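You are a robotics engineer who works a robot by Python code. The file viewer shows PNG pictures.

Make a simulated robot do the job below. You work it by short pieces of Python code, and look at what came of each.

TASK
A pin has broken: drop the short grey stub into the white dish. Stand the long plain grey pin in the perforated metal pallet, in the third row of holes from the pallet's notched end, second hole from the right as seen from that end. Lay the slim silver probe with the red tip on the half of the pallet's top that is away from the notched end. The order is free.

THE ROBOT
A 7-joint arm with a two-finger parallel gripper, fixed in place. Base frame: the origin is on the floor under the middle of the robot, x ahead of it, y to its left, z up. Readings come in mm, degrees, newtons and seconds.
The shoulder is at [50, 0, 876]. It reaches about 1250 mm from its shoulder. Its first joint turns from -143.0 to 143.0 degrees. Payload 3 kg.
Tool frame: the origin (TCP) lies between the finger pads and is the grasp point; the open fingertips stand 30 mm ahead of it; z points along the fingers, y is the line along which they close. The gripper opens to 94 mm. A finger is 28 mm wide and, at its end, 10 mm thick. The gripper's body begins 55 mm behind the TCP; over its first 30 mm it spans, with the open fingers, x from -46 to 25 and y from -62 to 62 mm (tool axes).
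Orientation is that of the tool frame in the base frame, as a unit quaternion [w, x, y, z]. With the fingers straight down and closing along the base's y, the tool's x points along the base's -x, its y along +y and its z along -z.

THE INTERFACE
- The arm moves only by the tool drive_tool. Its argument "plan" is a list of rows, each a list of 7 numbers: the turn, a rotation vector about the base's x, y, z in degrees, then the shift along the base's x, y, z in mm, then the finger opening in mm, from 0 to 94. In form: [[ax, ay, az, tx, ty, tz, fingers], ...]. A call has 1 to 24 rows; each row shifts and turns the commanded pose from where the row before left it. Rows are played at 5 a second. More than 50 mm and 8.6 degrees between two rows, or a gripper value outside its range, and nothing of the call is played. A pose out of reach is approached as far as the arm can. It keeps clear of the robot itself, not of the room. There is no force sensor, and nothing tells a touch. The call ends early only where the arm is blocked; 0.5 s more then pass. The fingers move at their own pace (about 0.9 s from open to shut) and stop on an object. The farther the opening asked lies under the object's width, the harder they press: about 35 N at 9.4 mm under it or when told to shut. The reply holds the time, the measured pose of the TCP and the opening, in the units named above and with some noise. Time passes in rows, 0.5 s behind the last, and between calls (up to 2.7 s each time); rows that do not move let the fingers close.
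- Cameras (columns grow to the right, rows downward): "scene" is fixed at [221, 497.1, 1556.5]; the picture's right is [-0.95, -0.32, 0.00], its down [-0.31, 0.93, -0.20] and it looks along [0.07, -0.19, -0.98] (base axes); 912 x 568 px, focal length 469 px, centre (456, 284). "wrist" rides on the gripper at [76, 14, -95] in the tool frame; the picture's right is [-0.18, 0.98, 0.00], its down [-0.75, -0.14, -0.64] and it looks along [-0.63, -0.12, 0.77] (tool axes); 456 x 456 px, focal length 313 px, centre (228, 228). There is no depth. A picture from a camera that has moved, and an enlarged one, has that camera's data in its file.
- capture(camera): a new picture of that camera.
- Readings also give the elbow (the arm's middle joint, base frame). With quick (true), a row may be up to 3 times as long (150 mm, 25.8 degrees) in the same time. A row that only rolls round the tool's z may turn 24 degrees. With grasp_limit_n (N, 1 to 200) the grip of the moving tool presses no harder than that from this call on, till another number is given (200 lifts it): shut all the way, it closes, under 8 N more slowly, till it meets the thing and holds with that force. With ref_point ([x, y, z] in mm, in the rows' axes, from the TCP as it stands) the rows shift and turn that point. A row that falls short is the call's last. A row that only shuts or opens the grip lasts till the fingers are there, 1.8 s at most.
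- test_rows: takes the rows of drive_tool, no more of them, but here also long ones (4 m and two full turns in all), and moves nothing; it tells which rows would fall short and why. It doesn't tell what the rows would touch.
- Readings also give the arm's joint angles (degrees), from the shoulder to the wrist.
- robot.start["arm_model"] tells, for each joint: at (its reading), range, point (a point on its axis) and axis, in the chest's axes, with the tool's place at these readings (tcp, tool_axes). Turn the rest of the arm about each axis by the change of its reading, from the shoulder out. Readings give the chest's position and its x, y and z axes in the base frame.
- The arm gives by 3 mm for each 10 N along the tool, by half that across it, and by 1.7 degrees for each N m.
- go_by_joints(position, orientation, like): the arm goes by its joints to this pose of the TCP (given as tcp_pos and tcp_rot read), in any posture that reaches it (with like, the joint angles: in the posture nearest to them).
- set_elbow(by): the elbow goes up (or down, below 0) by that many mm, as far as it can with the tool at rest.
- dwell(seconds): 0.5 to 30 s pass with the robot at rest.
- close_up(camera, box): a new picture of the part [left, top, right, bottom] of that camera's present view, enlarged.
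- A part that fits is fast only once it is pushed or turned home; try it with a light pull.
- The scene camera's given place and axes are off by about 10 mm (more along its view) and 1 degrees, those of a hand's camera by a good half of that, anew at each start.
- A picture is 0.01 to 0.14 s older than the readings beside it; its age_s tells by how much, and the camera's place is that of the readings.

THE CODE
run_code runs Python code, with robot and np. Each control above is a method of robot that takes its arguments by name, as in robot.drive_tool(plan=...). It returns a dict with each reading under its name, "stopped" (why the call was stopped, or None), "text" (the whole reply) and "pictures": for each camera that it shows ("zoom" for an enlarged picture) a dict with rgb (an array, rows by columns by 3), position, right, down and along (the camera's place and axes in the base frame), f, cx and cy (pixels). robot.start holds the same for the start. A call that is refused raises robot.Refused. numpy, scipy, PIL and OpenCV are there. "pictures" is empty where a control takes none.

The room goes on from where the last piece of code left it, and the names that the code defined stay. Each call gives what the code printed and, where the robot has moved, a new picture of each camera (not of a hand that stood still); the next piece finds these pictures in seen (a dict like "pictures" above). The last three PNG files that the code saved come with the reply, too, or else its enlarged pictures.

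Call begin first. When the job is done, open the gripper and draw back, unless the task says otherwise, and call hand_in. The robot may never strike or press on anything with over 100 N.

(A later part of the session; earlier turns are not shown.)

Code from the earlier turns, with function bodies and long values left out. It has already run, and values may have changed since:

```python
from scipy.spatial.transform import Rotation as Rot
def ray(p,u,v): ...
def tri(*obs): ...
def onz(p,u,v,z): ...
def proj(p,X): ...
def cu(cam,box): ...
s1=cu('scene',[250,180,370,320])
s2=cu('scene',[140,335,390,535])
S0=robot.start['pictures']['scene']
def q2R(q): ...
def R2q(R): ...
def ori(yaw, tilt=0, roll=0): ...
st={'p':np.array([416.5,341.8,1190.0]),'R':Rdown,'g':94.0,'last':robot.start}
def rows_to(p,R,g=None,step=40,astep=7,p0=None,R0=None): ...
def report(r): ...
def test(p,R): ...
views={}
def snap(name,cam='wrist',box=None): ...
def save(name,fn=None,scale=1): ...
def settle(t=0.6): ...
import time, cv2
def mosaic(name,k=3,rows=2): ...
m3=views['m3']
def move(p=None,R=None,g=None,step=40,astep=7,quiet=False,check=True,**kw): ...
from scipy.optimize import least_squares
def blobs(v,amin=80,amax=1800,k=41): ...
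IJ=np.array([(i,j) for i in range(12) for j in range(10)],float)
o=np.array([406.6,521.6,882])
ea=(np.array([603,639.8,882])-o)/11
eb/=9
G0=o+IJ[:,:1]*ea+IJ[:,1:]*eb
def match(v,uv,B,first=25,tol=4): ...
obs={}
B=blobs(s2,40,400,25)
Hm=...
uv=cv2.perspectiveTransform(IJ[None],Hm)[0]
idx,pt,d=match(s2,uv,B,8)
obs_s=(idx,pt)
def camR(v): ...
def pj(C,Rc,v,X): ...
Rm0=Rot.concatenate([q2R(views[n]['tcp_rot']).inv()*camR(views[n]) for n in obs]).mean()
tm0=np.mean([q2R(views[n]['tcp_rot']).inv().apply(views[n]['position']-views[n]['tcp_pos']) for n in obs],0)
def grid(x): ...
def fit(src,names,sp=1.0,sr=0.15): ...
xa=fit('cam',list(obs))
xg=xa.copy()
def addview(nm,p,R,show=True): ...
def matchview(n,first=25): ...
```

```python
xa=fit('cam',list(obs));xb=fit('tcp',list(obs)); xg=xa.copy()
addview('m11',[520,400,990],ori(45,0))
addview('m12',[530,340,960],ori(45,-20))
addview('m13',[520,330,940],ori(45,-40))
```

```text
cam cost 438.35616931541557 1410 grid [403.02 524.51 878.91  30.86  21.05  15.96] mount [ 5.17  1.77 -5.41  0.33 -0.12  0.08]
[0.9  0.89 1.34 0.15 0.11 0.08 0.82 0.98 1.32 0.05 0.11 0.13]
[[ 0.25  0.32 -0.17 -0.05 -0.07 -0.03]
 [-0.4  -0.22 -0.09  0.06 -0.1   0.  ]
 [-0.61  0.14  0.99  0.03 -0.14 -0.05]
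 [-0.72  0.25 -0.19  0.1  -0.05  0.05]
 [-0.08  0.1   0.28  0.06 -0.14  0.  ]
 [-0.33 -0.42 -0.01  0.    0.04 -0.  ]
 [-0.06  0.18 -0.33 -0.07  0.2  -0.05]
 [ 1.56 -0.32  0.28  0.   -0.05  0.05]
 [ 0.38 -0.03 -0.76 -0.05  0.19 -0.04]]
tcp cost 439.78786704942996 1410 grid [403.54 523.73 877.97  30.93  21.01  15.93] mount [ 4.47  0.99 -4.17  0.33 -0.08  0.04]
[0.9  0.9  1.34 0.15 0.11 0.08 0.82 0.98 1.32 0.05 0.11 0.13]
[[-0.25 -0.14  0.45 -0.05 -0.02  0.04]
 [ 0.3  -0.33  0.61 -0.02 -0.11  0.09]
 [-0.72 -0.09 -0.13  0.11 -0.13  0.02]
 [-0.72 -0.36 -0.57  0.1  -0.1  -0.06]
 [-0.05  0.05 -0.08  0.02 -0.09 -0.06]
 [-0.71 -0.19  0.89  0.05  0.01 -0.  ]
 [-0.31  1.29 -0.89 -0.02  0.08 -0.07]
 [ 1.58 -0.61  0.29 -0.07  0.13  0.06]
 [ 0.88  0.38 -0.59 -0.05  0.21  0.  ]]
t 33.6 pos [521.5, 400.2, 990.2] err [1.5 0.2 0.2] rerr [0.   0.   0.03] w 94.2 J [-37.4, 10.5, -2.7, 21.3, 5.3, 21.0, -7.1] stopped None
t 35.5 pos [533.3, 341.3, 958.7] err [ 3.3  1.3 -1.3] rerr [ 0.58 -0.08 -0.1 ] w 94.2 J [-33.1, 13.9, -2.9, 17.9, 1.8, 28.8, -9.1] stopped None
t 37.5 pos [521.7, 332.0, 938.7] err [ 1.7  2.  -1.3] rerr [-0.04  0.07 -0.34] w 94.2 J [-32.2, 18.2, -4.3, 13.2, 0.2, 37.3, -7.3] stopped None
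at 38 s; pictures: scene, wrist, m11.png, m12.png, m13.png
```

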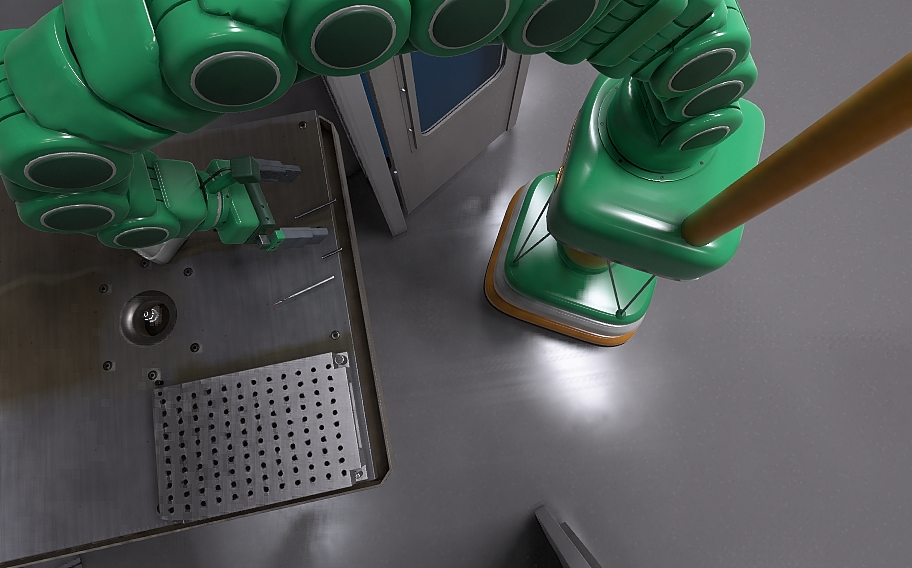

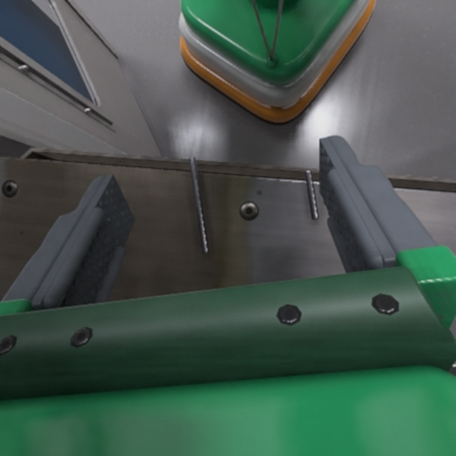

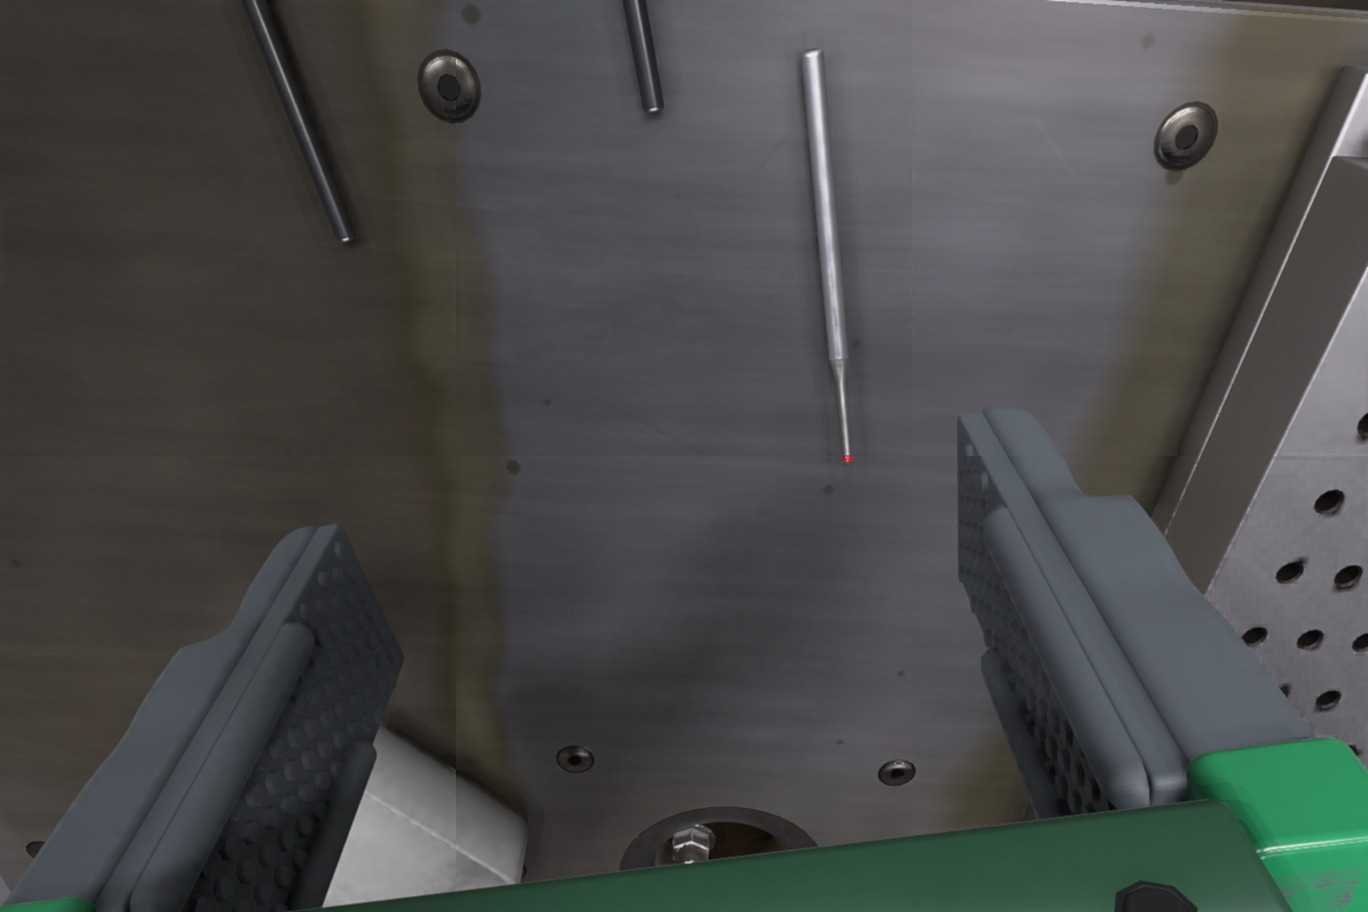

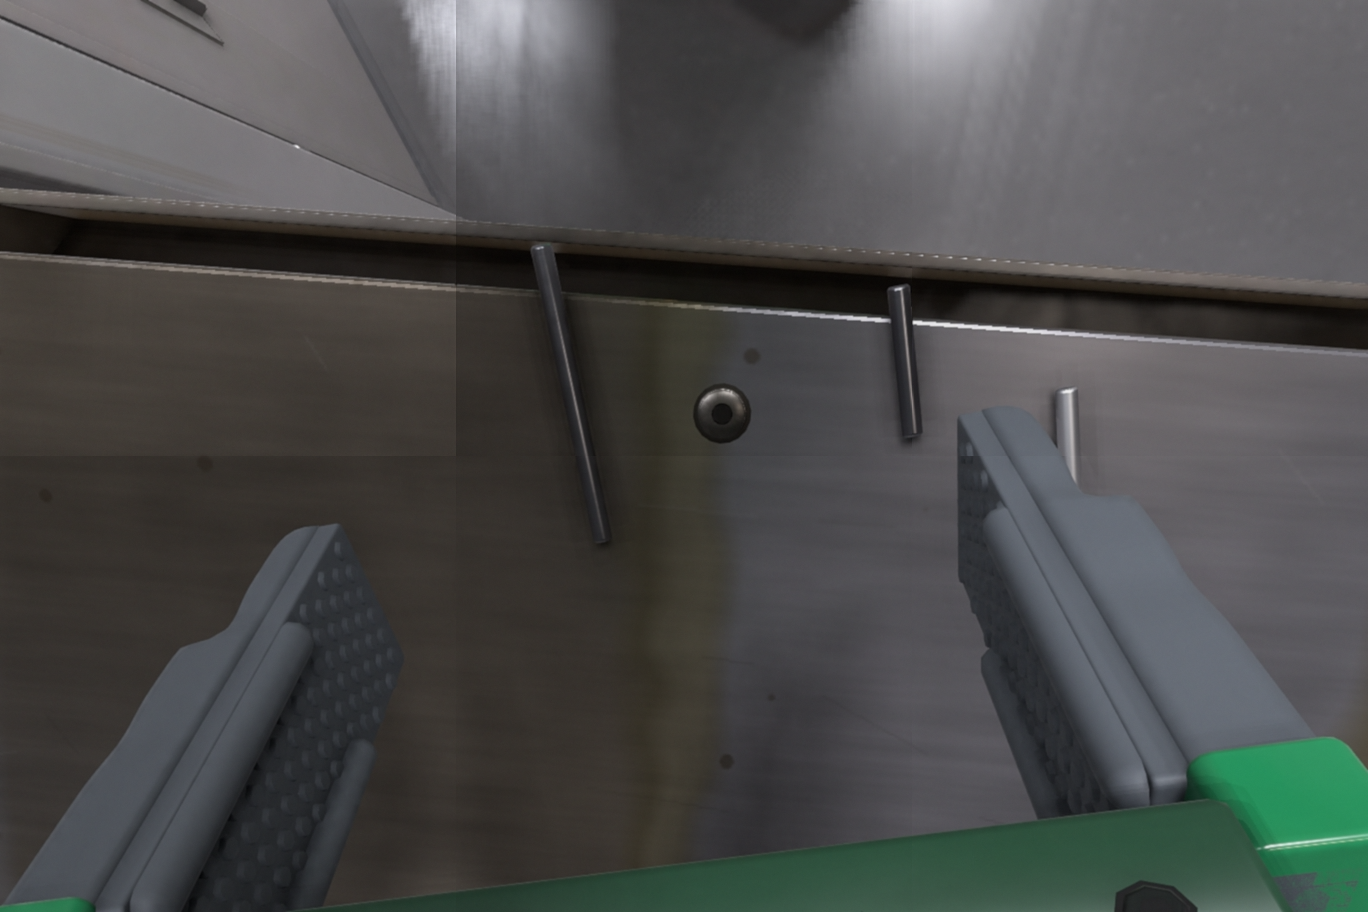

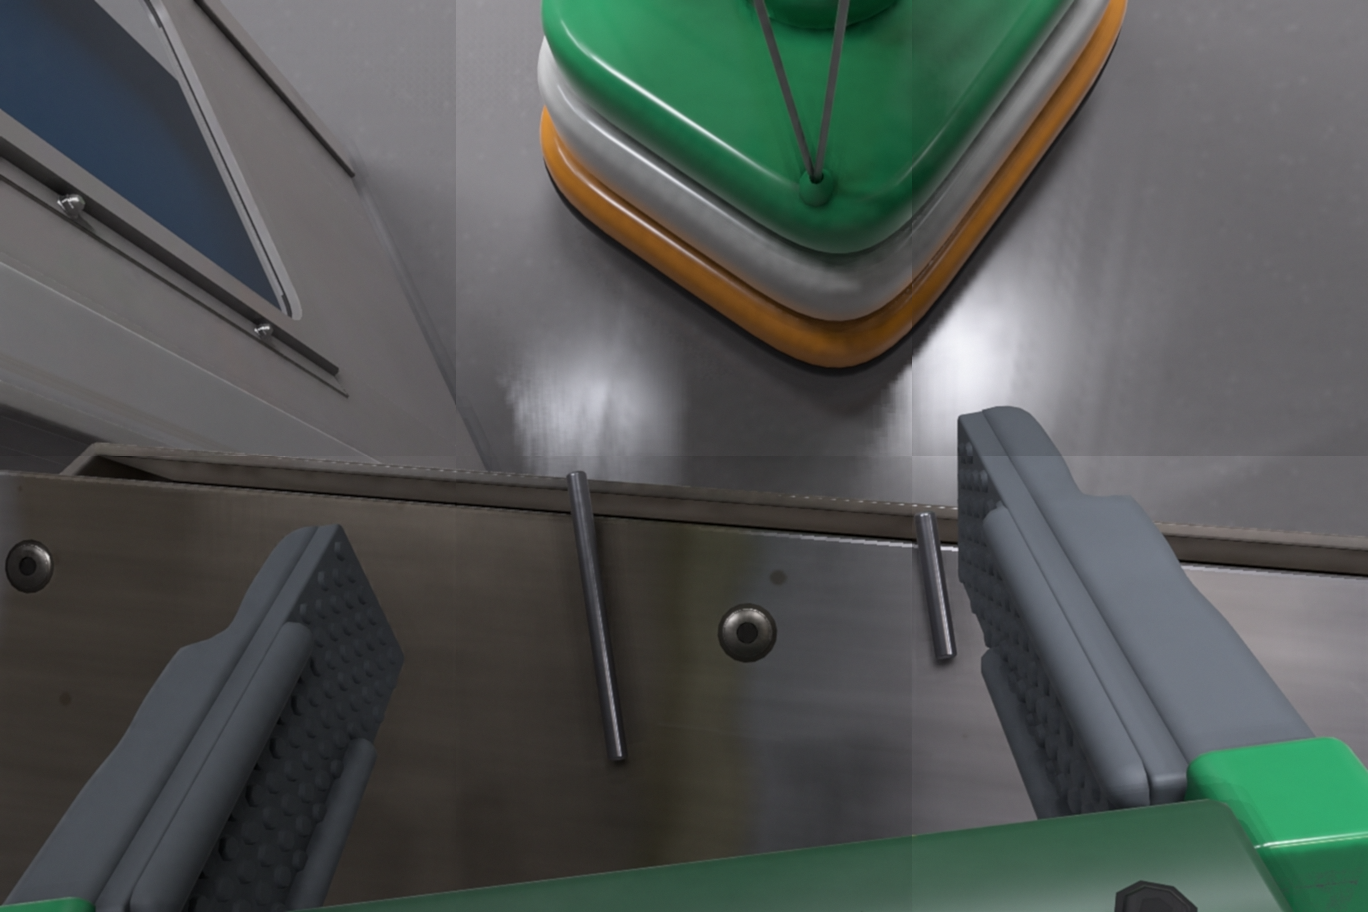

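```python
views['s1']=dict(s1,cam='scene');views['s2']=dict(s2,cam='scene');obs['s2']=obs_s
F={
'sa':dict(m1=(471,587),m11=(471,14),m12=(752,356),m13=(778,577),s1=(530,213)),
'sb':dict(m2=(309,249),m3=(69,460),m10=(281,224),m11=(513,467),m12=(727,761),s1=(259,273),m1=(482,867)),
'sc':dict(m2=(606,272),m3=(345,488),m7=(146,167),m10=(549,294),m11=(828,489),s1=(283,503)),
'sd':dict(m2=(331,179),m3=(91,399),m10=(291,157),m11=(547,402),m12=(771,697),s1=(314,289),m1=(509,821)),
'k1':dict(m1=(454,625),m11=(449,87),m12=(722,413),m13=(748,633),s1=(492,204)),
'k2':dict(m1=(960,670),m3=(562,174),m5=(258,243),m11=(1186,137)),
'k3':dict(m2=(409,570),m7=(27,520),m10=(396,550),m11=(575,759),m6=(45,643)),
'k4':dict(m2=(716,584),m3=(480,815),m4=(107,51),m5=(680,757),m7=(371,535),m10=(679,646),m11=(897,772),s2=(257,35)),
'k5':dict(m2=(767,712),m4=(91,305),m5=(845,824),m6=(479,657),m7=(468,679),m10=(739,788),m8=(419,635),s2=(137,114)),
'tip':dict(m2=(616,237),m3=(351,454),m7=(142,122),m10=(552,257),m11=(848,459),s1=(311,505)),
'pend':dict(m1=(694,617),m3=(250,106),m11=(812,53),m12=(1067,391),m5=(54,421),s1=(551,394)),
'pinA':dict(m12=(542,247),m13=(576,474),s1=(561,81),m1=(316,516)),
'pinB':dict(m11=(347,238),m12=(602,541),m13=(619,759),s1=(398,155)),
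'stubA':dict(m1=(568,547),m3=(96,17),m12=(899,288),m13=(924,515),s1=(585,279)),
'stubB':dict(m1=(589,643),m3=(138,149),m11=(654,108),m12=(912,435),m13=(947,656),s1=(505,317))}
def basepose(v):
    Rt=q2R(v['tcp_rot']); C=(v['position']+v['tcp_pos']+Rt.apply(tm0))/2
    return C,Rot.concatenate([camR(v),camR(v),Rt*Rm0]).mean()
def BA():
    wn=sorted({n for n in obs if views[n]['cam']=='wrist'}|{n for f in F.values() for n in f if views[n]['cam']=='wrist'})
    fn=list(F);bp={n:basepose(views[n]) for n in wn}
    X0=[tri(*[(views[n],*uv) for n,uv in F[k].items()])[0] for k in fn]
    nv=len(wn)
    def poses(x):
        P={}
        for k,n in enumerate(wn):
            C,Rc=bp[n];e=x[18+6*k:24+6*k]
            P[n]=(C+Rc.apply(x[6:9])+e[:3],Rot.from_rotvec(np.radians(e[3:]))*Rc*Rot.from_rotvec(np.radians(x[9:12])))
        for n in views:
            if views[n]['cam']=='scene': P[n]=(S0['position']+x[12:15],Rot.from_rotvec(np.radians(x[15:18]))*camR(S0))
        return P
    def res(x):
        G=grid(x[:6]);P=poses(x);X=x[18+6*nv:].reshape(-1,3)
        out=[x[6:9]/5,x[9:12]/0.6,x[12:15]/12,x[15:18]/1,(x[18:18+6*nv].reshape(-1,6)/[.6,.6,.6,.1,.1,.1]).ravel()]
        for n in obs: out.append(((pj(*P[n],views[n],G[obs[n][0]])-obs[n][1])/0.8).ravel())
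        for k,f in enumerate(fn):
            for n,uv in F[f].items(): out.append((pj(*P[n],views[n],X[k])[0]-np.array(uv)-0.5)/(0.8 if f[0] in 'sk' and len(f)==2 else 2.0))
        return np.concatenate(out)
    x0=np.r_[xg[:12],np.zeros(6+6*nv),np.ravel(X0)]
    s=least_squares(res,x0,loss='soft_l1',f_scale=2);sd=np.sqrt(np.diag(np.linalg.inv(s.jac.T@s.jac)))
    print('cost',s.cost,len(s.fun));print('grid',s.x[:6],sd[:6]);print('mount',s.x[6:12],sd[6:12]);print('scene',s.x[12:18])
    for k,n in enumerate(wn): print(n,s.x[18+6*k:24+6*k])
    X=dict(zip(fn,s.x[18+6*nv:].reshape(-1,3)));P=poses(s.x)
    for f in fn: print(f,X[f],max(np.linalg.norm(pj(*P[n],views[n],X[f])[0]-uv-0.5) for n,uv in F[f].items()))
    return s.x,X,P
xg,X,P=BA()
for a,b in (('pinA','pinB'),('stubA','stubB'),('pend','tip')):
    d=X[b]-X[a];print(a,np.linalg.norm(d),np.degrees(np.arctan2(d[1],d[0])))
```

```text
cost 264.05062571694987 1852
grid [403.31 524.32 879.5   30.91  20.98  15.91] [0.54 0.56 0.78 0.08 0.04 0.03]
mount [ 5.03  1.86 -5.02  0.37 -0.11  0.04] [0.56 0.59 0.64 0.04 0.06 0.07]
scene [ 2.45 -5.55 -5.6  -0.54 -0.23  0.29]
m1 [-0.24  0.27 -0.55  0.01  0.07  0.05]
m10 [ 0.41  0.29 -0.44 -0.11  0.06 -0.02]
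m11 [ 0.07  0.04 -0.39 -0.02  0.06 -0.05]
m12 [ 0.13 -0.37 -0.17 -0.04 -0.01 -0.01]
m13 [ 0.14  0.01 -0.04  0.   -0.02 -0.01]
m2 [ 0.05  0.12  0.08  0.   -0.04  0.  ]
m3 [ 0.05 -0.09  0.54 -0.01 -0.07  0.04]
m4 [-0.4  -0.07  0.47  0.09 -0.08 -0.01]
m5 [-0.73 -0.09 -0.17  0.09 -0.03  0.01]
m6 [-0.11 -0.08  0.24  0.03 -0.1  -0.01]
m7 [-0.54 -0.41  0.5   0.05  0.02  0.  ]
m8 [ 0.11  0.84 -0.45 -0.02  0.14 -0.04]
m9 [ 1.32 -0.33  0.4   0.   -0.02  0.04]
sa [494.08 331.14 839.45] 0.5970339457444116
sb [584.48 388.74 839.39] 0.6673265820367307
sc [538.63 468.84 839.44] 0.8310624377432603
sd [561.93 387.31 839.17] 0.7438897292184484
k1 [508.98 333.08 840.  ] 0.9494848774629931
k2 [421.74 479.27 839.87] 0.713182063034236
k3 [676.5  462.48 839.38] 0.6088934703890777
k4 [614.6  565.39 839.92] 1.151598477500489
k5 [656.48 622.99 839.2 ] 0.7487259759751499
tip [527.06 466.03 842.23] 0.8362944788778465
pend [457.88 396.65 841.97] 1.2177681894066275
pinA [502.56 277.19 842.06] 1.446474713427734
pinB [552.23 326.08 840.18] 1.3984099528990832
stubA [462.89 350.13 841.31] 1.021963605725722
stubB [486.32 373.6  841.67] 1.1474611414195228
pinA 69.72112272983726 44.55347669574506
stubA 33.165069379692824 45.04671193857965
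pend 97.97221062739636 45.081208050547176
at 38 s; pictures: none, as the robot has not moved
```

```python
tm=tm0+Rm0.apply(xg[6:9]); Rm=Rm0*Rot.from_rotvec(np.radians(xg[9:12]))
print('cam in tool',tm)
def mk(v,C,Rc):
    M=Rc.as_matrix(); return dict(position=np.array(C),right=M[:,0],down=M[:,1],along=M[:,2],f=v['f'],cx=v['cx'],cy=v['cy'],rgb=v['rgb'])
def toolview(v): return mk(v,tm,Rm)
def calview(v):
    if v['cam']=='scene': return mk(v,S0['position']+xg[12:15],Rot.from_rotvec(np.radians(xg[15:18]))*camR(S0))
    C,Rc=basepose(v); return mk(v,C+Rc.apply(xg[6:9]),Rc*Rot.from_rotvec(np.radians(xg[9:12])))
def onplane(p,u,v,n,d):
    o,r=ray(p,u,v);n=np.array(n,float);return o+r*(d-o@n)/(r@n)
tv=toolview(views['m13'])
for uv in [(339,524),(404,657),(397,688),(375,745),(312,630),(150,905)]: print('L',uv,onplane(tv,*uv,[0,1,0],-47.1))
for uv in [(958,416),(959,580),(985,650),(990,520),(1145,800)]: print('R',uv,onplane(tv,*uv,[0,1,0],47.1))
for n in ('m3','m9','m5','m10'):
    v=mk(views[n],*P[n]);B=blobs(views[n],60,4000,61);ds=[]
    for k,uv in zip(*obs[n]):
        b=B[np.argmin(np.linalg.norm(B[:,:2]-uv,axis=1))]
        p0=onz(v,uv[0],uv[1],xg[2]);a=np.linalg.norm(np.cross(onz(v,uv[0]+1,uv[1],xg[2])-p0,onz(v,uv[0],uv[1]+1,xg[2])-p0))
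        ds.append(2*np.sqrt(b[2]*a/np.pi))
    print(n,np.percentile(ds,[10,50,90]))
z=snap('z13',box=[160,150,270,260]);save('z13',scale=2)
z=snap('s13',cam='scene',box=[230,140,382,235]);save('s13')
```

```text
cam in tool [  76.92   19.4  -100.02]
L (339, 524) [ 14.3 -47.1  28.2]
L (404, 657) [-12.62 -47.1   28.5 ]
L (397, 688) [-13.79 -47.1   21.48]
L (375, 745) [-13.55 -47.1    7.25]
L (312, 630) [  9.2  -47.1    7.24]
L (150, 905) [ 11.59 -47.1  -42.1 ]
R (958, 416) [15.24 47.1  26.43]
R (959, 580) [-12.6   47.1   26.08]
R (985, 650) [-13.71  47.1    9.16]
R (990, 520) [ 9.02 47.1   7.91]
R (1145, 800) [ 11.97  47.1  -44.64]
m3 [6.13 6.49 6.67]
m9 [5.52 6.14 6.63]
m5 [6.04 6.51 6.72]
m10 [6.12 6.44 6.68]
at 38 s; pictures: z13.png, s13.png
```

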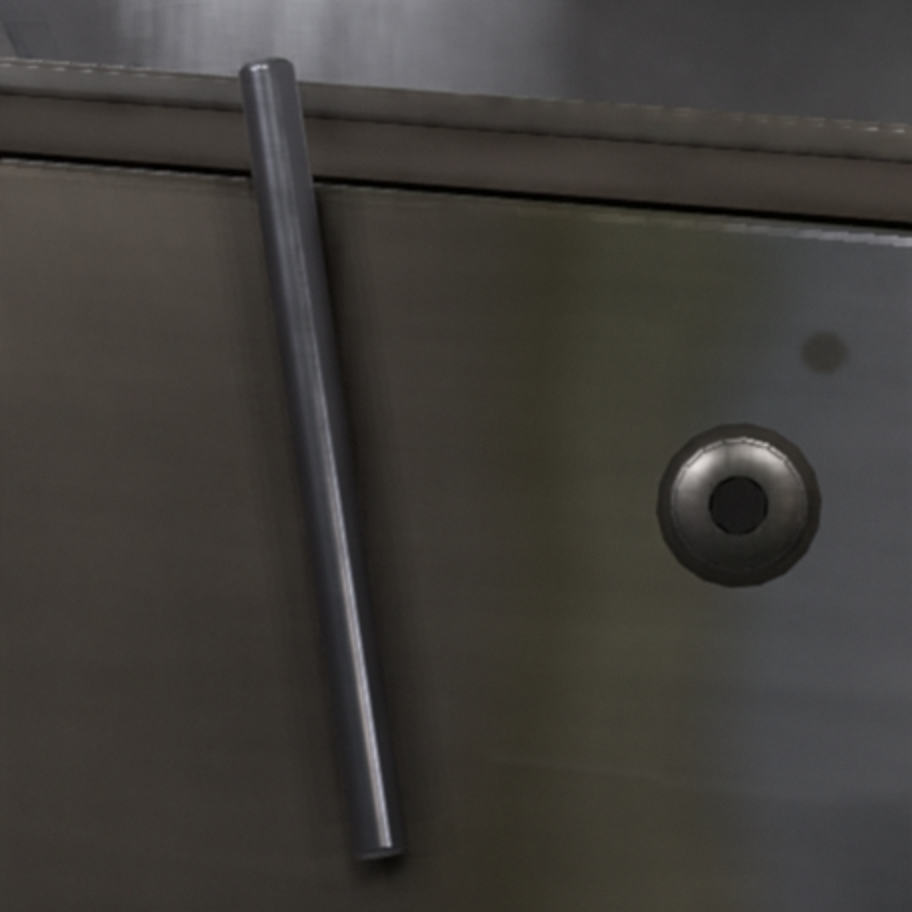

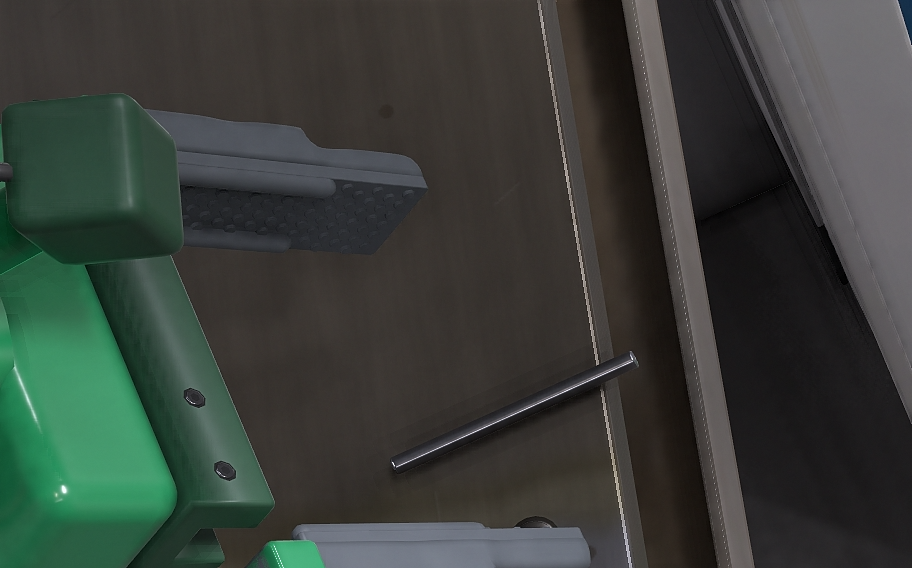

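```python
ZT=839.4
stubC=(X['stubA']+X['stubB'])/2
move([480,365,960],ori(45,0),g=26)
move([stubC[0]+1,stubC[1]+1,ZT+30+15],ori(45,0),step=20); settle(1.0)
v=mosaic('g1');save('g1')
cv=calview(v)
for k in ('stubA','stubB','sa','sb','sd','k1'): print(k,proj(cv,X[k]))
snap('sg1',cam='scene',box=[250,200,402,295]);save('sg1')
```

```text
t 39.1 pos [480.0, 365.1, 960.1] err [0.  0.1 0.1] rerr [ 0.21  0.09 -0.08] w 26.4 J [-38.1, 8.9, -2.7, 25.1, 6.2, 17.7, -8.1] stopped None
t 40.4 pos [474.2, 365.5, 881.2] err [-1.4   2.63 -3.2 ] rerr [ 0.06  0.15 -0.18] w 26.4 J [-39.0, 10.7, -2.4, 26.7, 6.6, 13.8, -8.3] stopped None
t 41.4 pos [474.1, 365.6, 881.6] err [-1.5   2.73 -2.8 ] rerr [ 0.06  0.15 -0.18] w 26.4 J [-39.0, 10.7, -2.4, 26.7, 6.6, 13.7, -8.3] stopped None
stubA [611.91 415.18]
stubB [655.81 589.29]
sa [420.42 496.44]
sb [487.24 894.53]
sd [526.17 840.15]
k1 [395.21 565.85]
at 41 s; pictures: scene, wrist, g1.png, sg1.png
```

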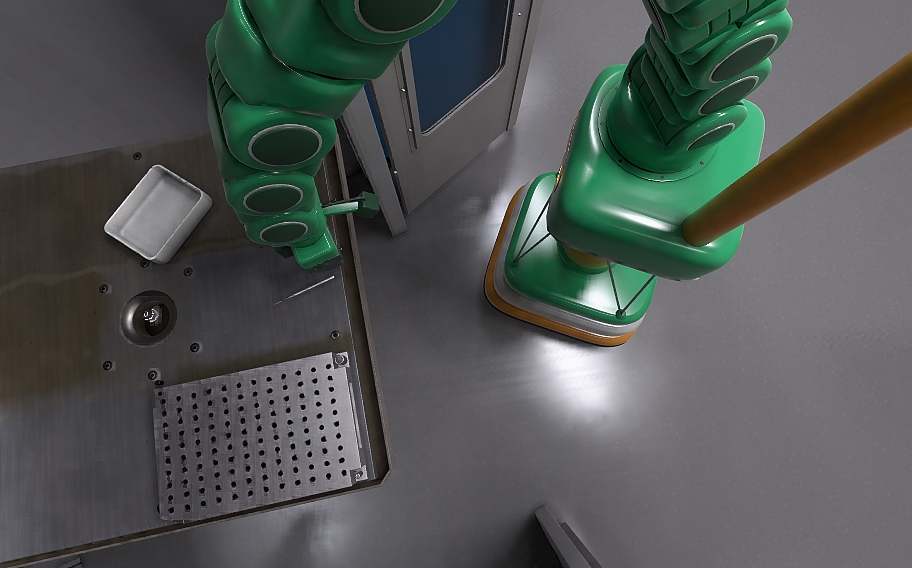

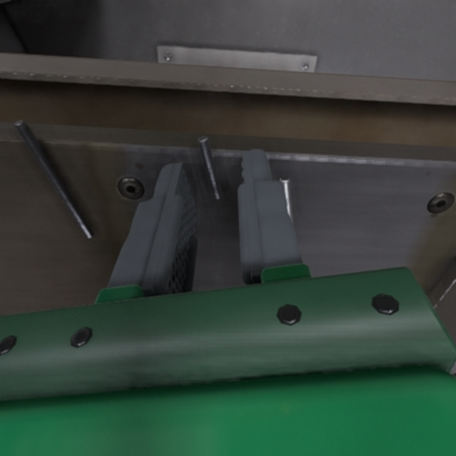

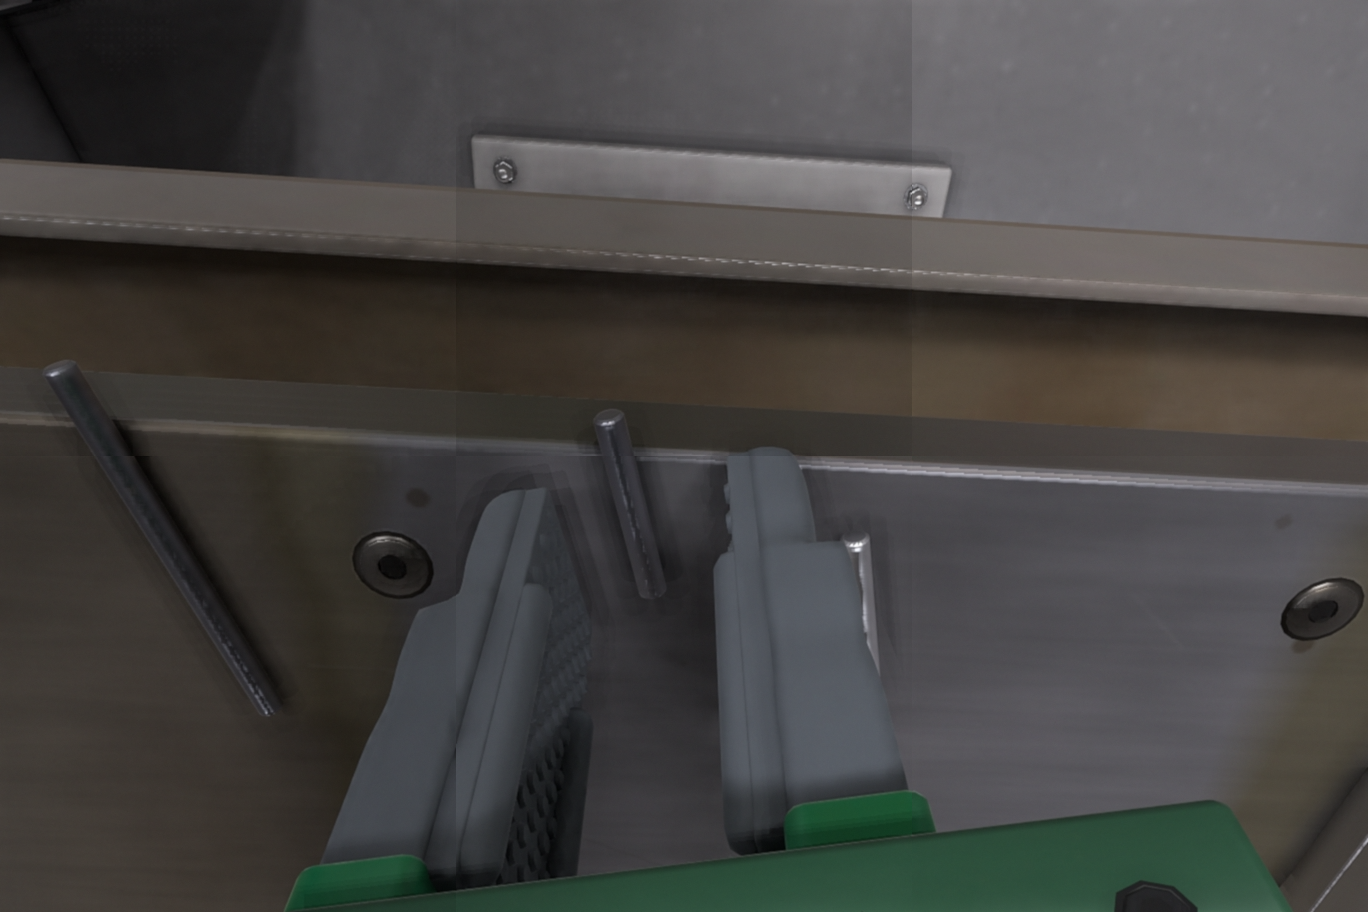

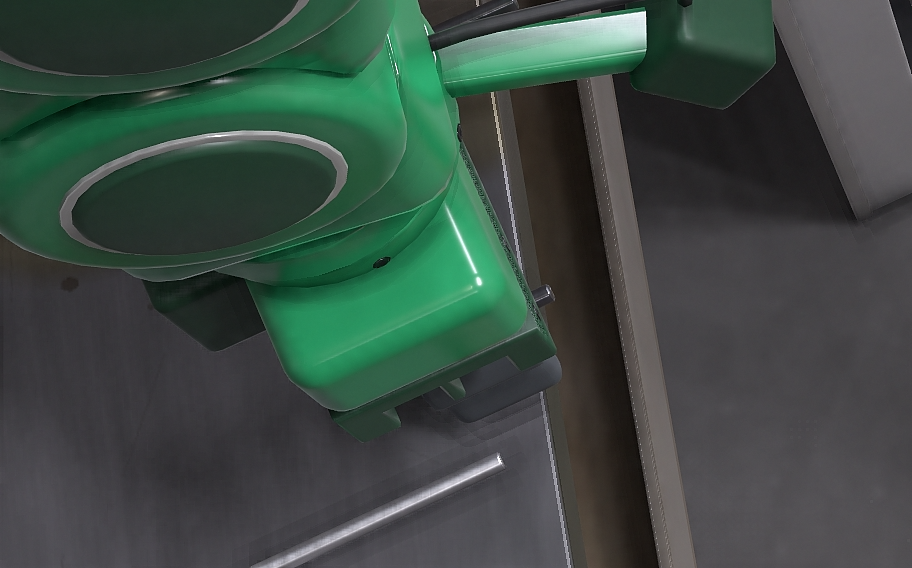

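```python
def est(v):
    C,Rc=basepose(v); Rt=Rc*Rm0.inv(); return C-Rt.apply(tm0),Rt
def darkc(v,uv,rad):
    g=cv2.GaussianBlur(cv2.cvtColor(v['rgb'],cv2.COLOR_RGB2GRAY).astype(np.float32),(0,0),1.0)
    c=np.array(uv,float)
    H,W=g.shape
    yy,xx=np.mgrid[:H,:W]
    for it in range(6):
        d=np.hypot(xx+.5-c[0],yy+.5-c[1])
        bg=np.median(g[(d>rad*1.25)&(d<rad*1.7)]);lo=np.percentile(g[d<rad],10)
        w=np.clip((bg-g)/(bg-lo+1e-6)-0.35,0,0.3)*(d<rad*1.6)
        c=np.array([(w*(xx+.5)).sum(),(w*(yy+.5)).sum()])/w.sum()
    return c
def pnp(v,pts,uvs,sp=0.6,sr=0.1,spx=0.7):
    cv=calview(v);C=cv['position'];Rc=camR(cv)
    f=lambda e:np.r_[((pj(C+e[:3],Rot.from_rotvec(np.radians(e[3:]))*Rc,v,np.array(pts))-np.array(uvs))/spx).ravel(),e[:3]/sp,e[3:]/sr]
    s=least_squares(f,np.zeros(6),loss='soft_l1',f_scale=2);e=s.x
    C=C+e[:3];Rc=Rot.from_rotvec(np.radians(e[3:]))*Rc;Rt=Rc*Rm.inv()
    v['C']=C;v['Rc']=Rc;v['tp']=C-Rt.apply(tm);v['tR']=Rt
    return e,np.abs(s.fun[:-6]).max()*spx
def loc(v,names):
    cv=calview(v);uvs=[]
    for k in names:
        uv=proj(cv,X[k]);rad=2.0*v['f']/np.linalg.norm(X[k]-cv['position'])
        uvs.append(darkc(v,uv,rad))
    e,r=pnp(v,[X[k] for k in names],uvs)
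    print('loc e',e,'res',round(r,2),'TCP',v['tp'],'rot err',np.degrees((v['tR']*st['R'].inv()).as_rotvec()))
    return v['tp']
tp=loc(views['g1'],['sa','k1','k2'])
tgt=np.array([stubC[0]+1,stubC[1]+1,ZT+30+4])
move(st['p']+tgt-tp,step=5);settle(1.0)
v=mosaic('g2');tp=loc(v,['sa','k1','k2']);print(tp-tgt);save('g2')
```

```text
loc e [-0.38  0.09 -0.08 -0.01  0.02  0.05] res 0.14 TCP [473.41 365.55 881.89] rot err [ 0.12  0.21 -0.13]
t 42.1 pos [477.2, 361.8, 873.8] err [-0.59  1.61 -2.11] rerr [ 0.17  0.19 -0.18] w 26.4 J [-38.6, 10.9, -2.3, 26.8, 6.3, 13.4, -8.7] stopped None
t 43.1 pos [477.3, 361.9, 873.9] err [-0.49  1.71 -2.01] rerr [ 0.06  0.15 -0.18] w 26.4 J [-38.6, 10.9, -2.3, 26.8, 6.3, 13.4, -8.7] stopped None
Traceback (most recent call last):
  File "code16", line 33, in <module>
    v=mosaic('g2');tp=loc(v,['sa','k1','k2']);print(tp-tgt);save('g2')
                      ~~~^^^^^^^^^^^^^^^^^^^^
  File "code16", line 26, in loc
    uvs.append(darkc(v,uv,rad))
               ~~~~~^^^^^^^^^^
  File "code16", line 11, in darkc
    bg=np.median(g[(d>rad*1.25)&(d<rad*1.7)]);lo=np.percentile(g[d<rad],10)
                                                 ~~~~~~~~~~~~~^^^^^^^^^^^^^
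IndexError: index -1 is out of bounds for axis 0 with size 0
at 43 s; pictures: scene, wrist, 171_zoom.png, 172_zoom.png, 173_zoom.png
```

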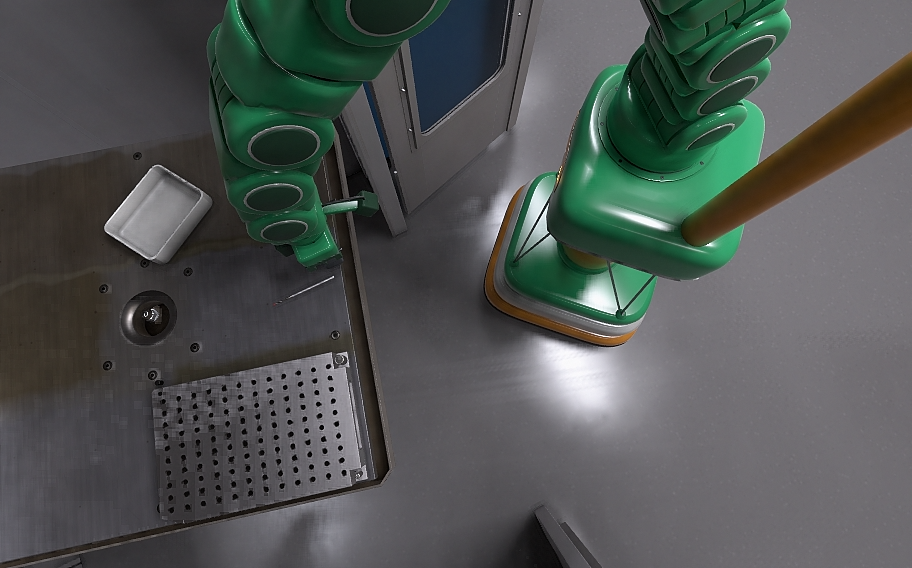

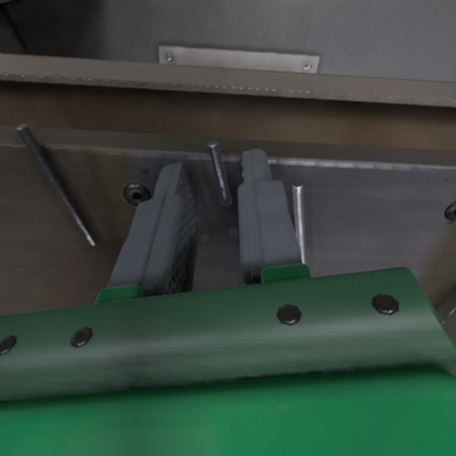

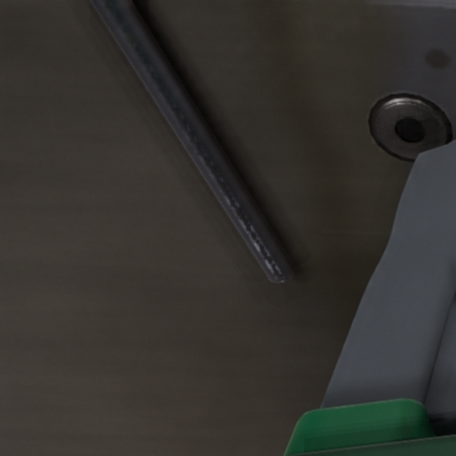

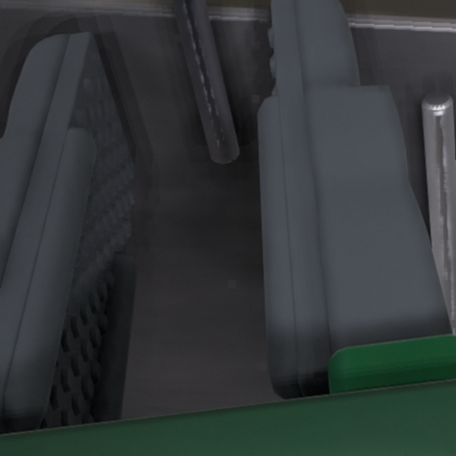

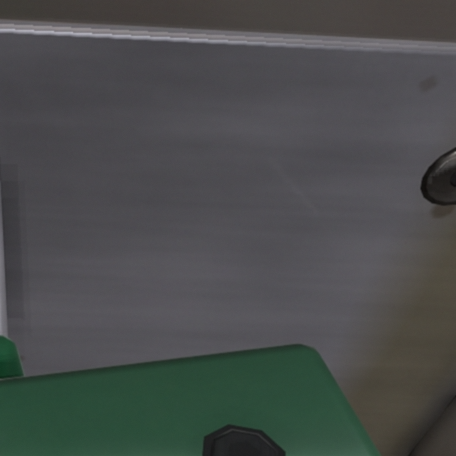

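```python
def pv(n): return mk(views[n],*P[n]) if n in P else mk(views[n],views[n]['C'],views[n]['Rc'])
r=tri((pv('m3'),508.5,101.5),(pv('m5'),175.5,232.5),(pv('m11'),1148.5,41.5),(pv('g1'),1284.5,521.5));print(r);X['se']=r[0]
tp=loc(views['g2'],['sa','k1','se']);print(tp-tgt)
tgt=np.array([stubC[0]+1,stubC[1]+1,ZT+30+1.5])
move(st['p']+tgt-tp,step=2);settle(1.0)
v=mosaic('g3');tp=loc(v,['sa','k1','se']);print(tp-tgt);save('g3')
```

```text
(array([414.75, 456.76, 839.52]), [0.14, 0.25, 0.16, 0.23])
loc e [-0.02  0.18  0.38  0.04 -0.   -0.02] res 0.23 TCP [477.2  362.02 873.99] rot err [ 0.15  0.2  -0.15]
[ 1.6  -0.85  0.59]
t 43.7 pos [476.3, 359.9, 872.2] err [ 0.11 -1.14 -0.61] rerr [ 0.06  0.15 -0.18] w 26.4 J [-38.6, 11.0, -2.3, 26.8, 6.3, 13.3, -8.7] stopped None
t 44.7 pos [476.3, 359.9, 872.3] err [ 0.11 -1.14 -0.51] rerr [ 0.06  0.15 -0.18] w 26.4 J [-38.6, 11.0, -2.3, 26.8, 6.3, 13.3, -8.7] stopped None
loc e [ 0.39  0.51 -0.05  0.03 -0.03 -0.04] res 0.78 TCP [476.2  361.64 871.86] rot err [ 0.16  0.17 -0.13]
[ 0.6  -1.23  0.96]
at 45 s; pictures: scene, wrist, g3.png
```

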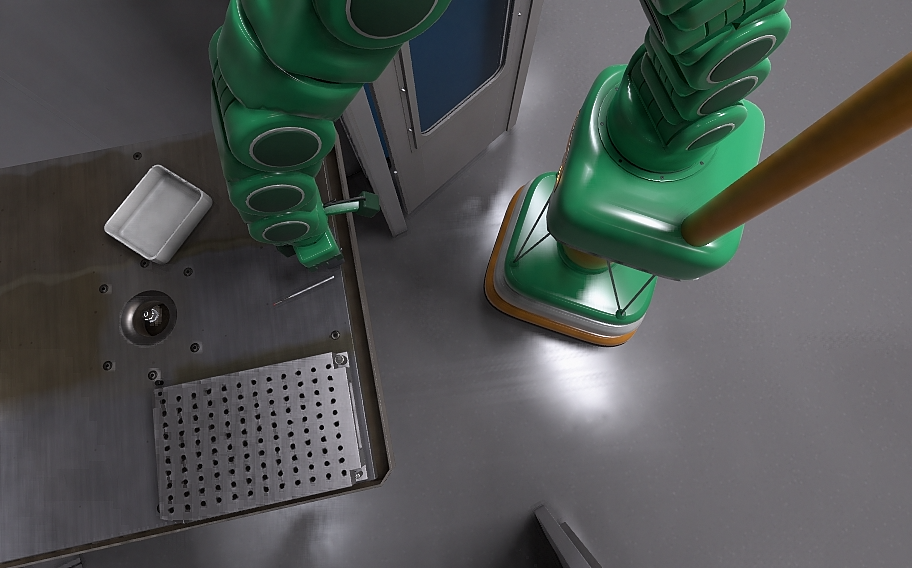

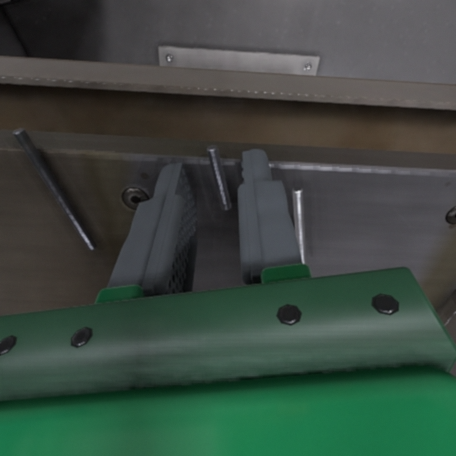

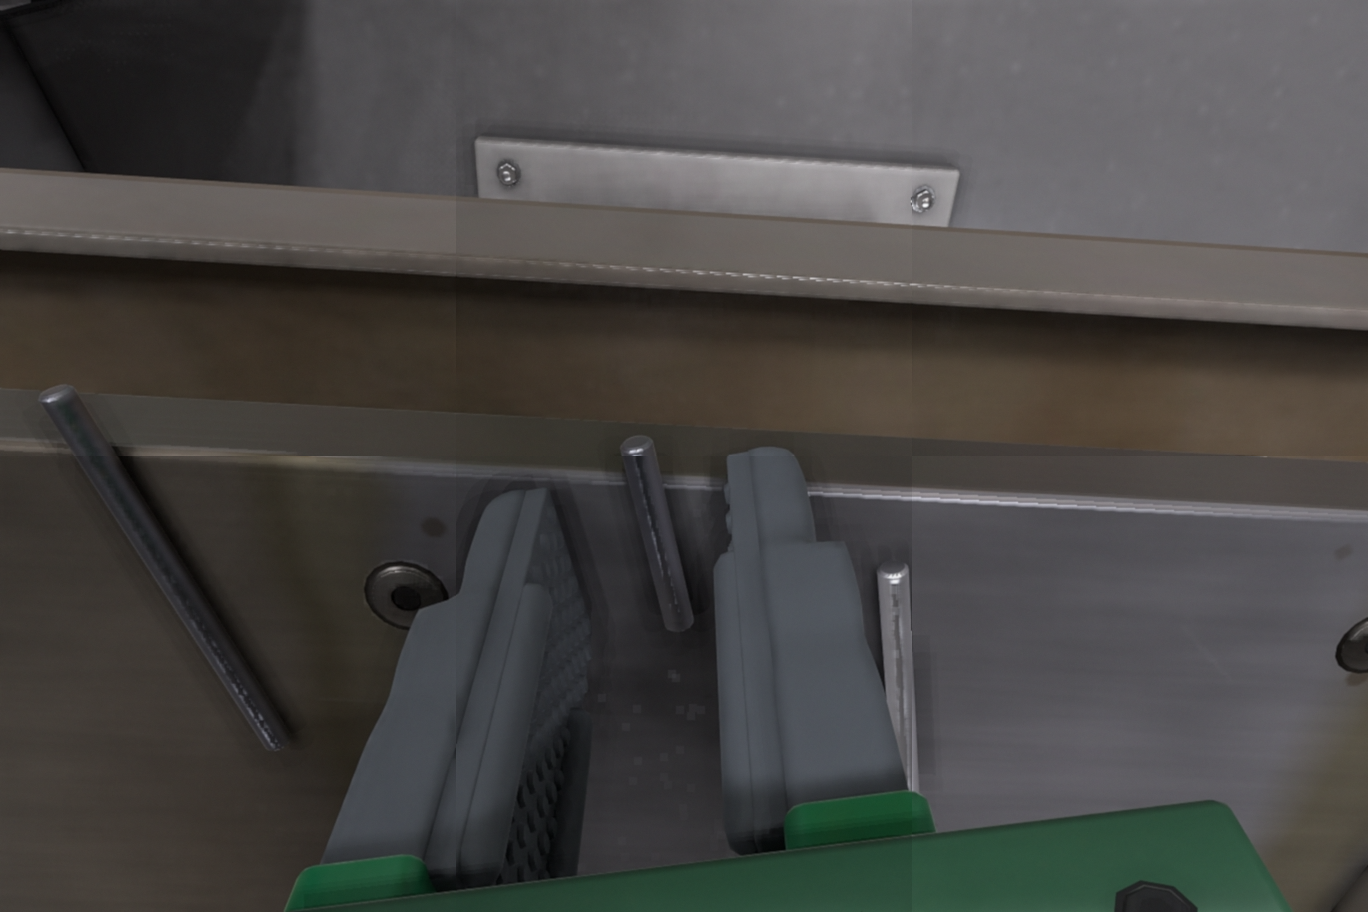

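```python
for i in range(5):
    move(st['p']+[-0.15,0.25,-0.8],quiet=True); r=robot.dwell(seconds=0.6); st['last']=r
    v=mosaic('t%d'%i);print('cmd z',st['p'][2],r['tcp_pos'],v['position']);tp=loc(v,['sa','k1','se'])
    if tp[2]<ZT+29.3: break
save('t%d'%i)
```

```text
cmd z 872.0127403562033 [477.3, 361.7, 870.6] [414.1 318.1 964.5]
loc e [-0.11  0.07  0.53  0.03 -0.01 -0.03] res 0.83 TCP [477.23 362.03 870.51] rot err [ 0.15  0.24 -0.13]
cmd z 871.2127403562033 [477.4, 361.2, 870.5] [413.8 317.9 964.7]
loc e [-0.22  0.59 -0.16  0.04  0.02 -0.02] res 0.85 TCP [477.23 362.1  869.95] rot err [ 0.1   0.12 -0.15]
cmd z 870.4127403562034 [477.0, 362.9, 870.3] [412.2 319.9 965.7]
loc e [-0.07 -0.47 -0.43 -0.01  0.03 -0.12] res 0.69 TCP [476.45 362.59 870.  ] rot err [-0.08  0.02 -0.14]
cmd z 869.6127403562034 [476.9, 363.3, 870.3] [412.  320.3 965.7]
loc e [-0.01 -0.39 -0.54 -0.    0.04 -0.12] res 0.26 TCP [476.36 363.02 869.86] rot err [-0.07  0.04 -0.18]
cmd z 868.8127403562034 [476.4, 363.2, 869.1] [411.9 320.8 965.6]
loc e [-0.28 -0.35 -0.04  0.01  0.04 -0.07] res 0.23 TCP [475.76 363.47 869.79] rot err [ 0.    0.03 -0.11]
at 50 s; pictures: scene, wrist, t4.png
```

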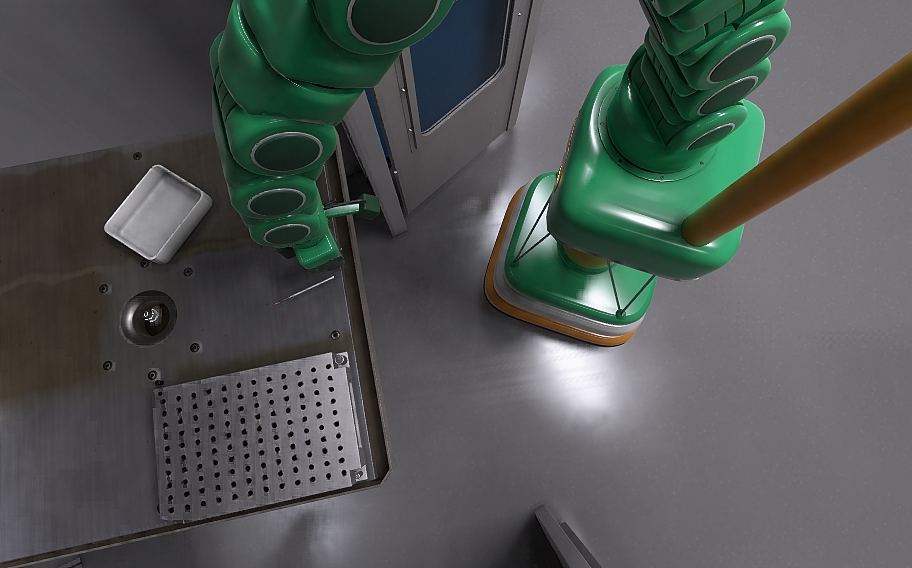

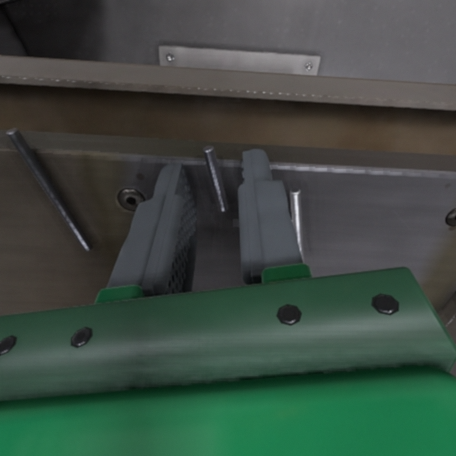

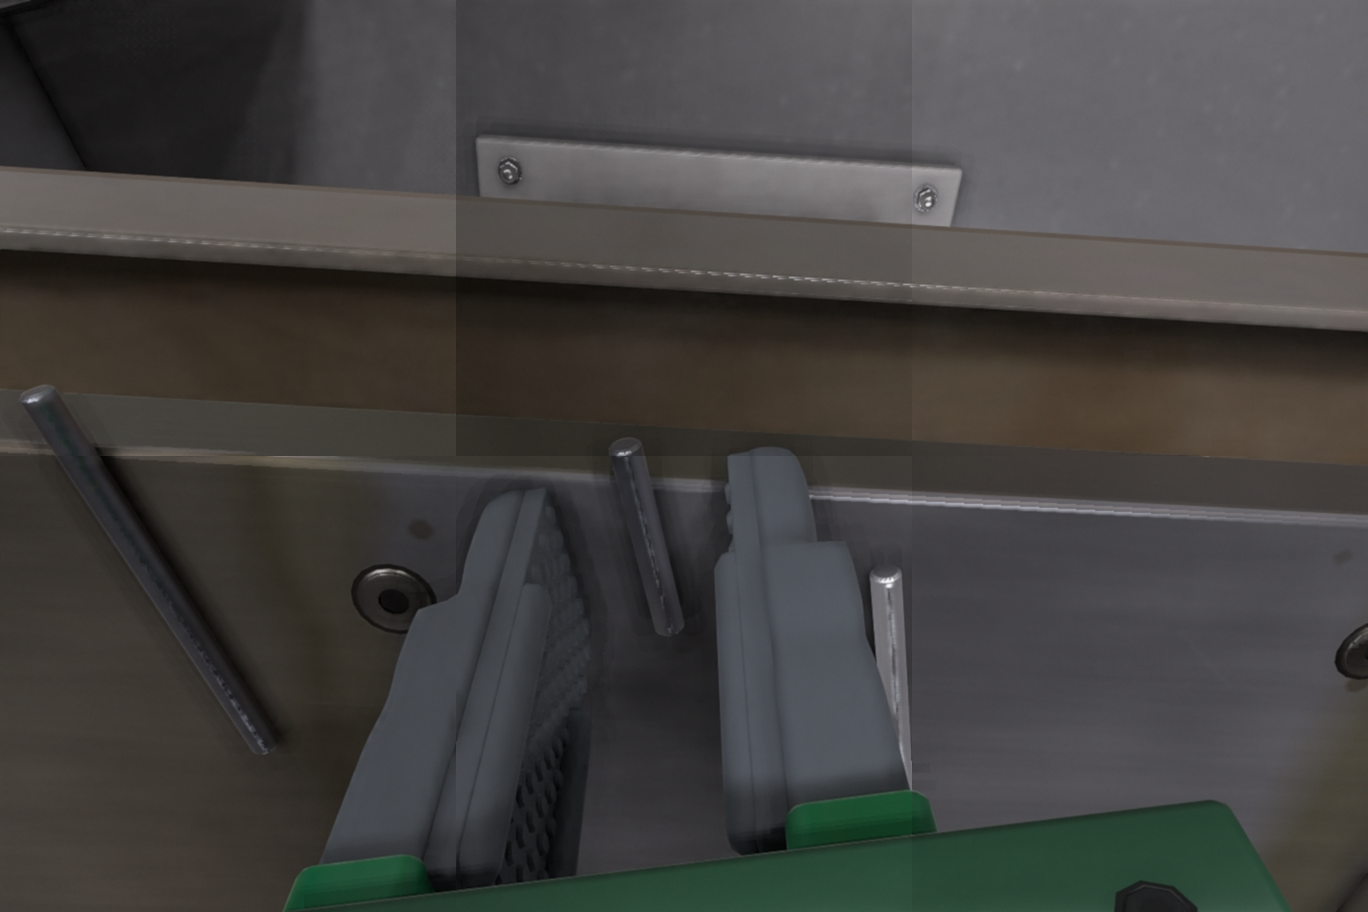

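```python
move([st['p'][0],st['p'][1],871.8]); settle(0.6); v=mosaic('t');tp=loc(v,['sa','k1','se'])
move(g=12)
move(g=0,grasp_limit_n=25); settle(0.8)
v=mosaic('g4');tp=loc(v,['sa','k1','se']);save('g4')
```

```text
t 50.5 pos [476.4, 363.1, 869.6] err [ 0.96  0.81 -2.2 ] rerr [ 0.21  0.09 -0.08] w 26.4 J [-38.8, 11.0, -2.3, 26.8, 6.4, 13.2, -8.5] stopped None
t 51.1 pos [475.6, 362.7, 871.8] err [0.16 0.41 0.  ] rerr [ 0.21  0.09 -0.08] w 26.4 J [-38.8, 11.0, -2.3, 26.8, 6.4, 13.3, -8.6] stopped None
loc e [ 0.43  0.47 -0.28  0.03 -0.01 -0.05] res 0.25 TCP [475.67 363.23 870.97] rot err [ 0.18  0.15 -0.15]
t 51.6 pos [475.7, 362.8, 871.5] err [ 0.26  0.51 -0.3 ] rerr [ 0.21  0.09 -0.08] w 12.2 J [-38.8, 11.0, -2.3, 26.8, 6.4, 13.2, -8.6] stopped None
t 52.4 pos [475.7, 362.9, 871.8] err [0.26 0.61 0.  ] rerr [ 0.12  0.3  -0.08] w 3.7 J [-38.8, 11.0, -2.3, 26.8, 6.4, 13.3, -8.5] stopped None
t 53.2 pos [475.8, 362.9, 871.8] err [0.36 0.61 0.  ] rerr [ 0.12  0.3  -0.08] w 3.7 J [-38.8, 11.0, -2.3, 26.8, 6.4, 13.3, -8.5] stopped None
loc e [ 0.47  0.56 -0.32  0.03 -0.02 -0.03] res 0.33 TCP [475.92 363.57 870.99] rot err [ 0.13  0.25 -0.13]
at 53 s; pictures: scene, wrist, g4.png
```

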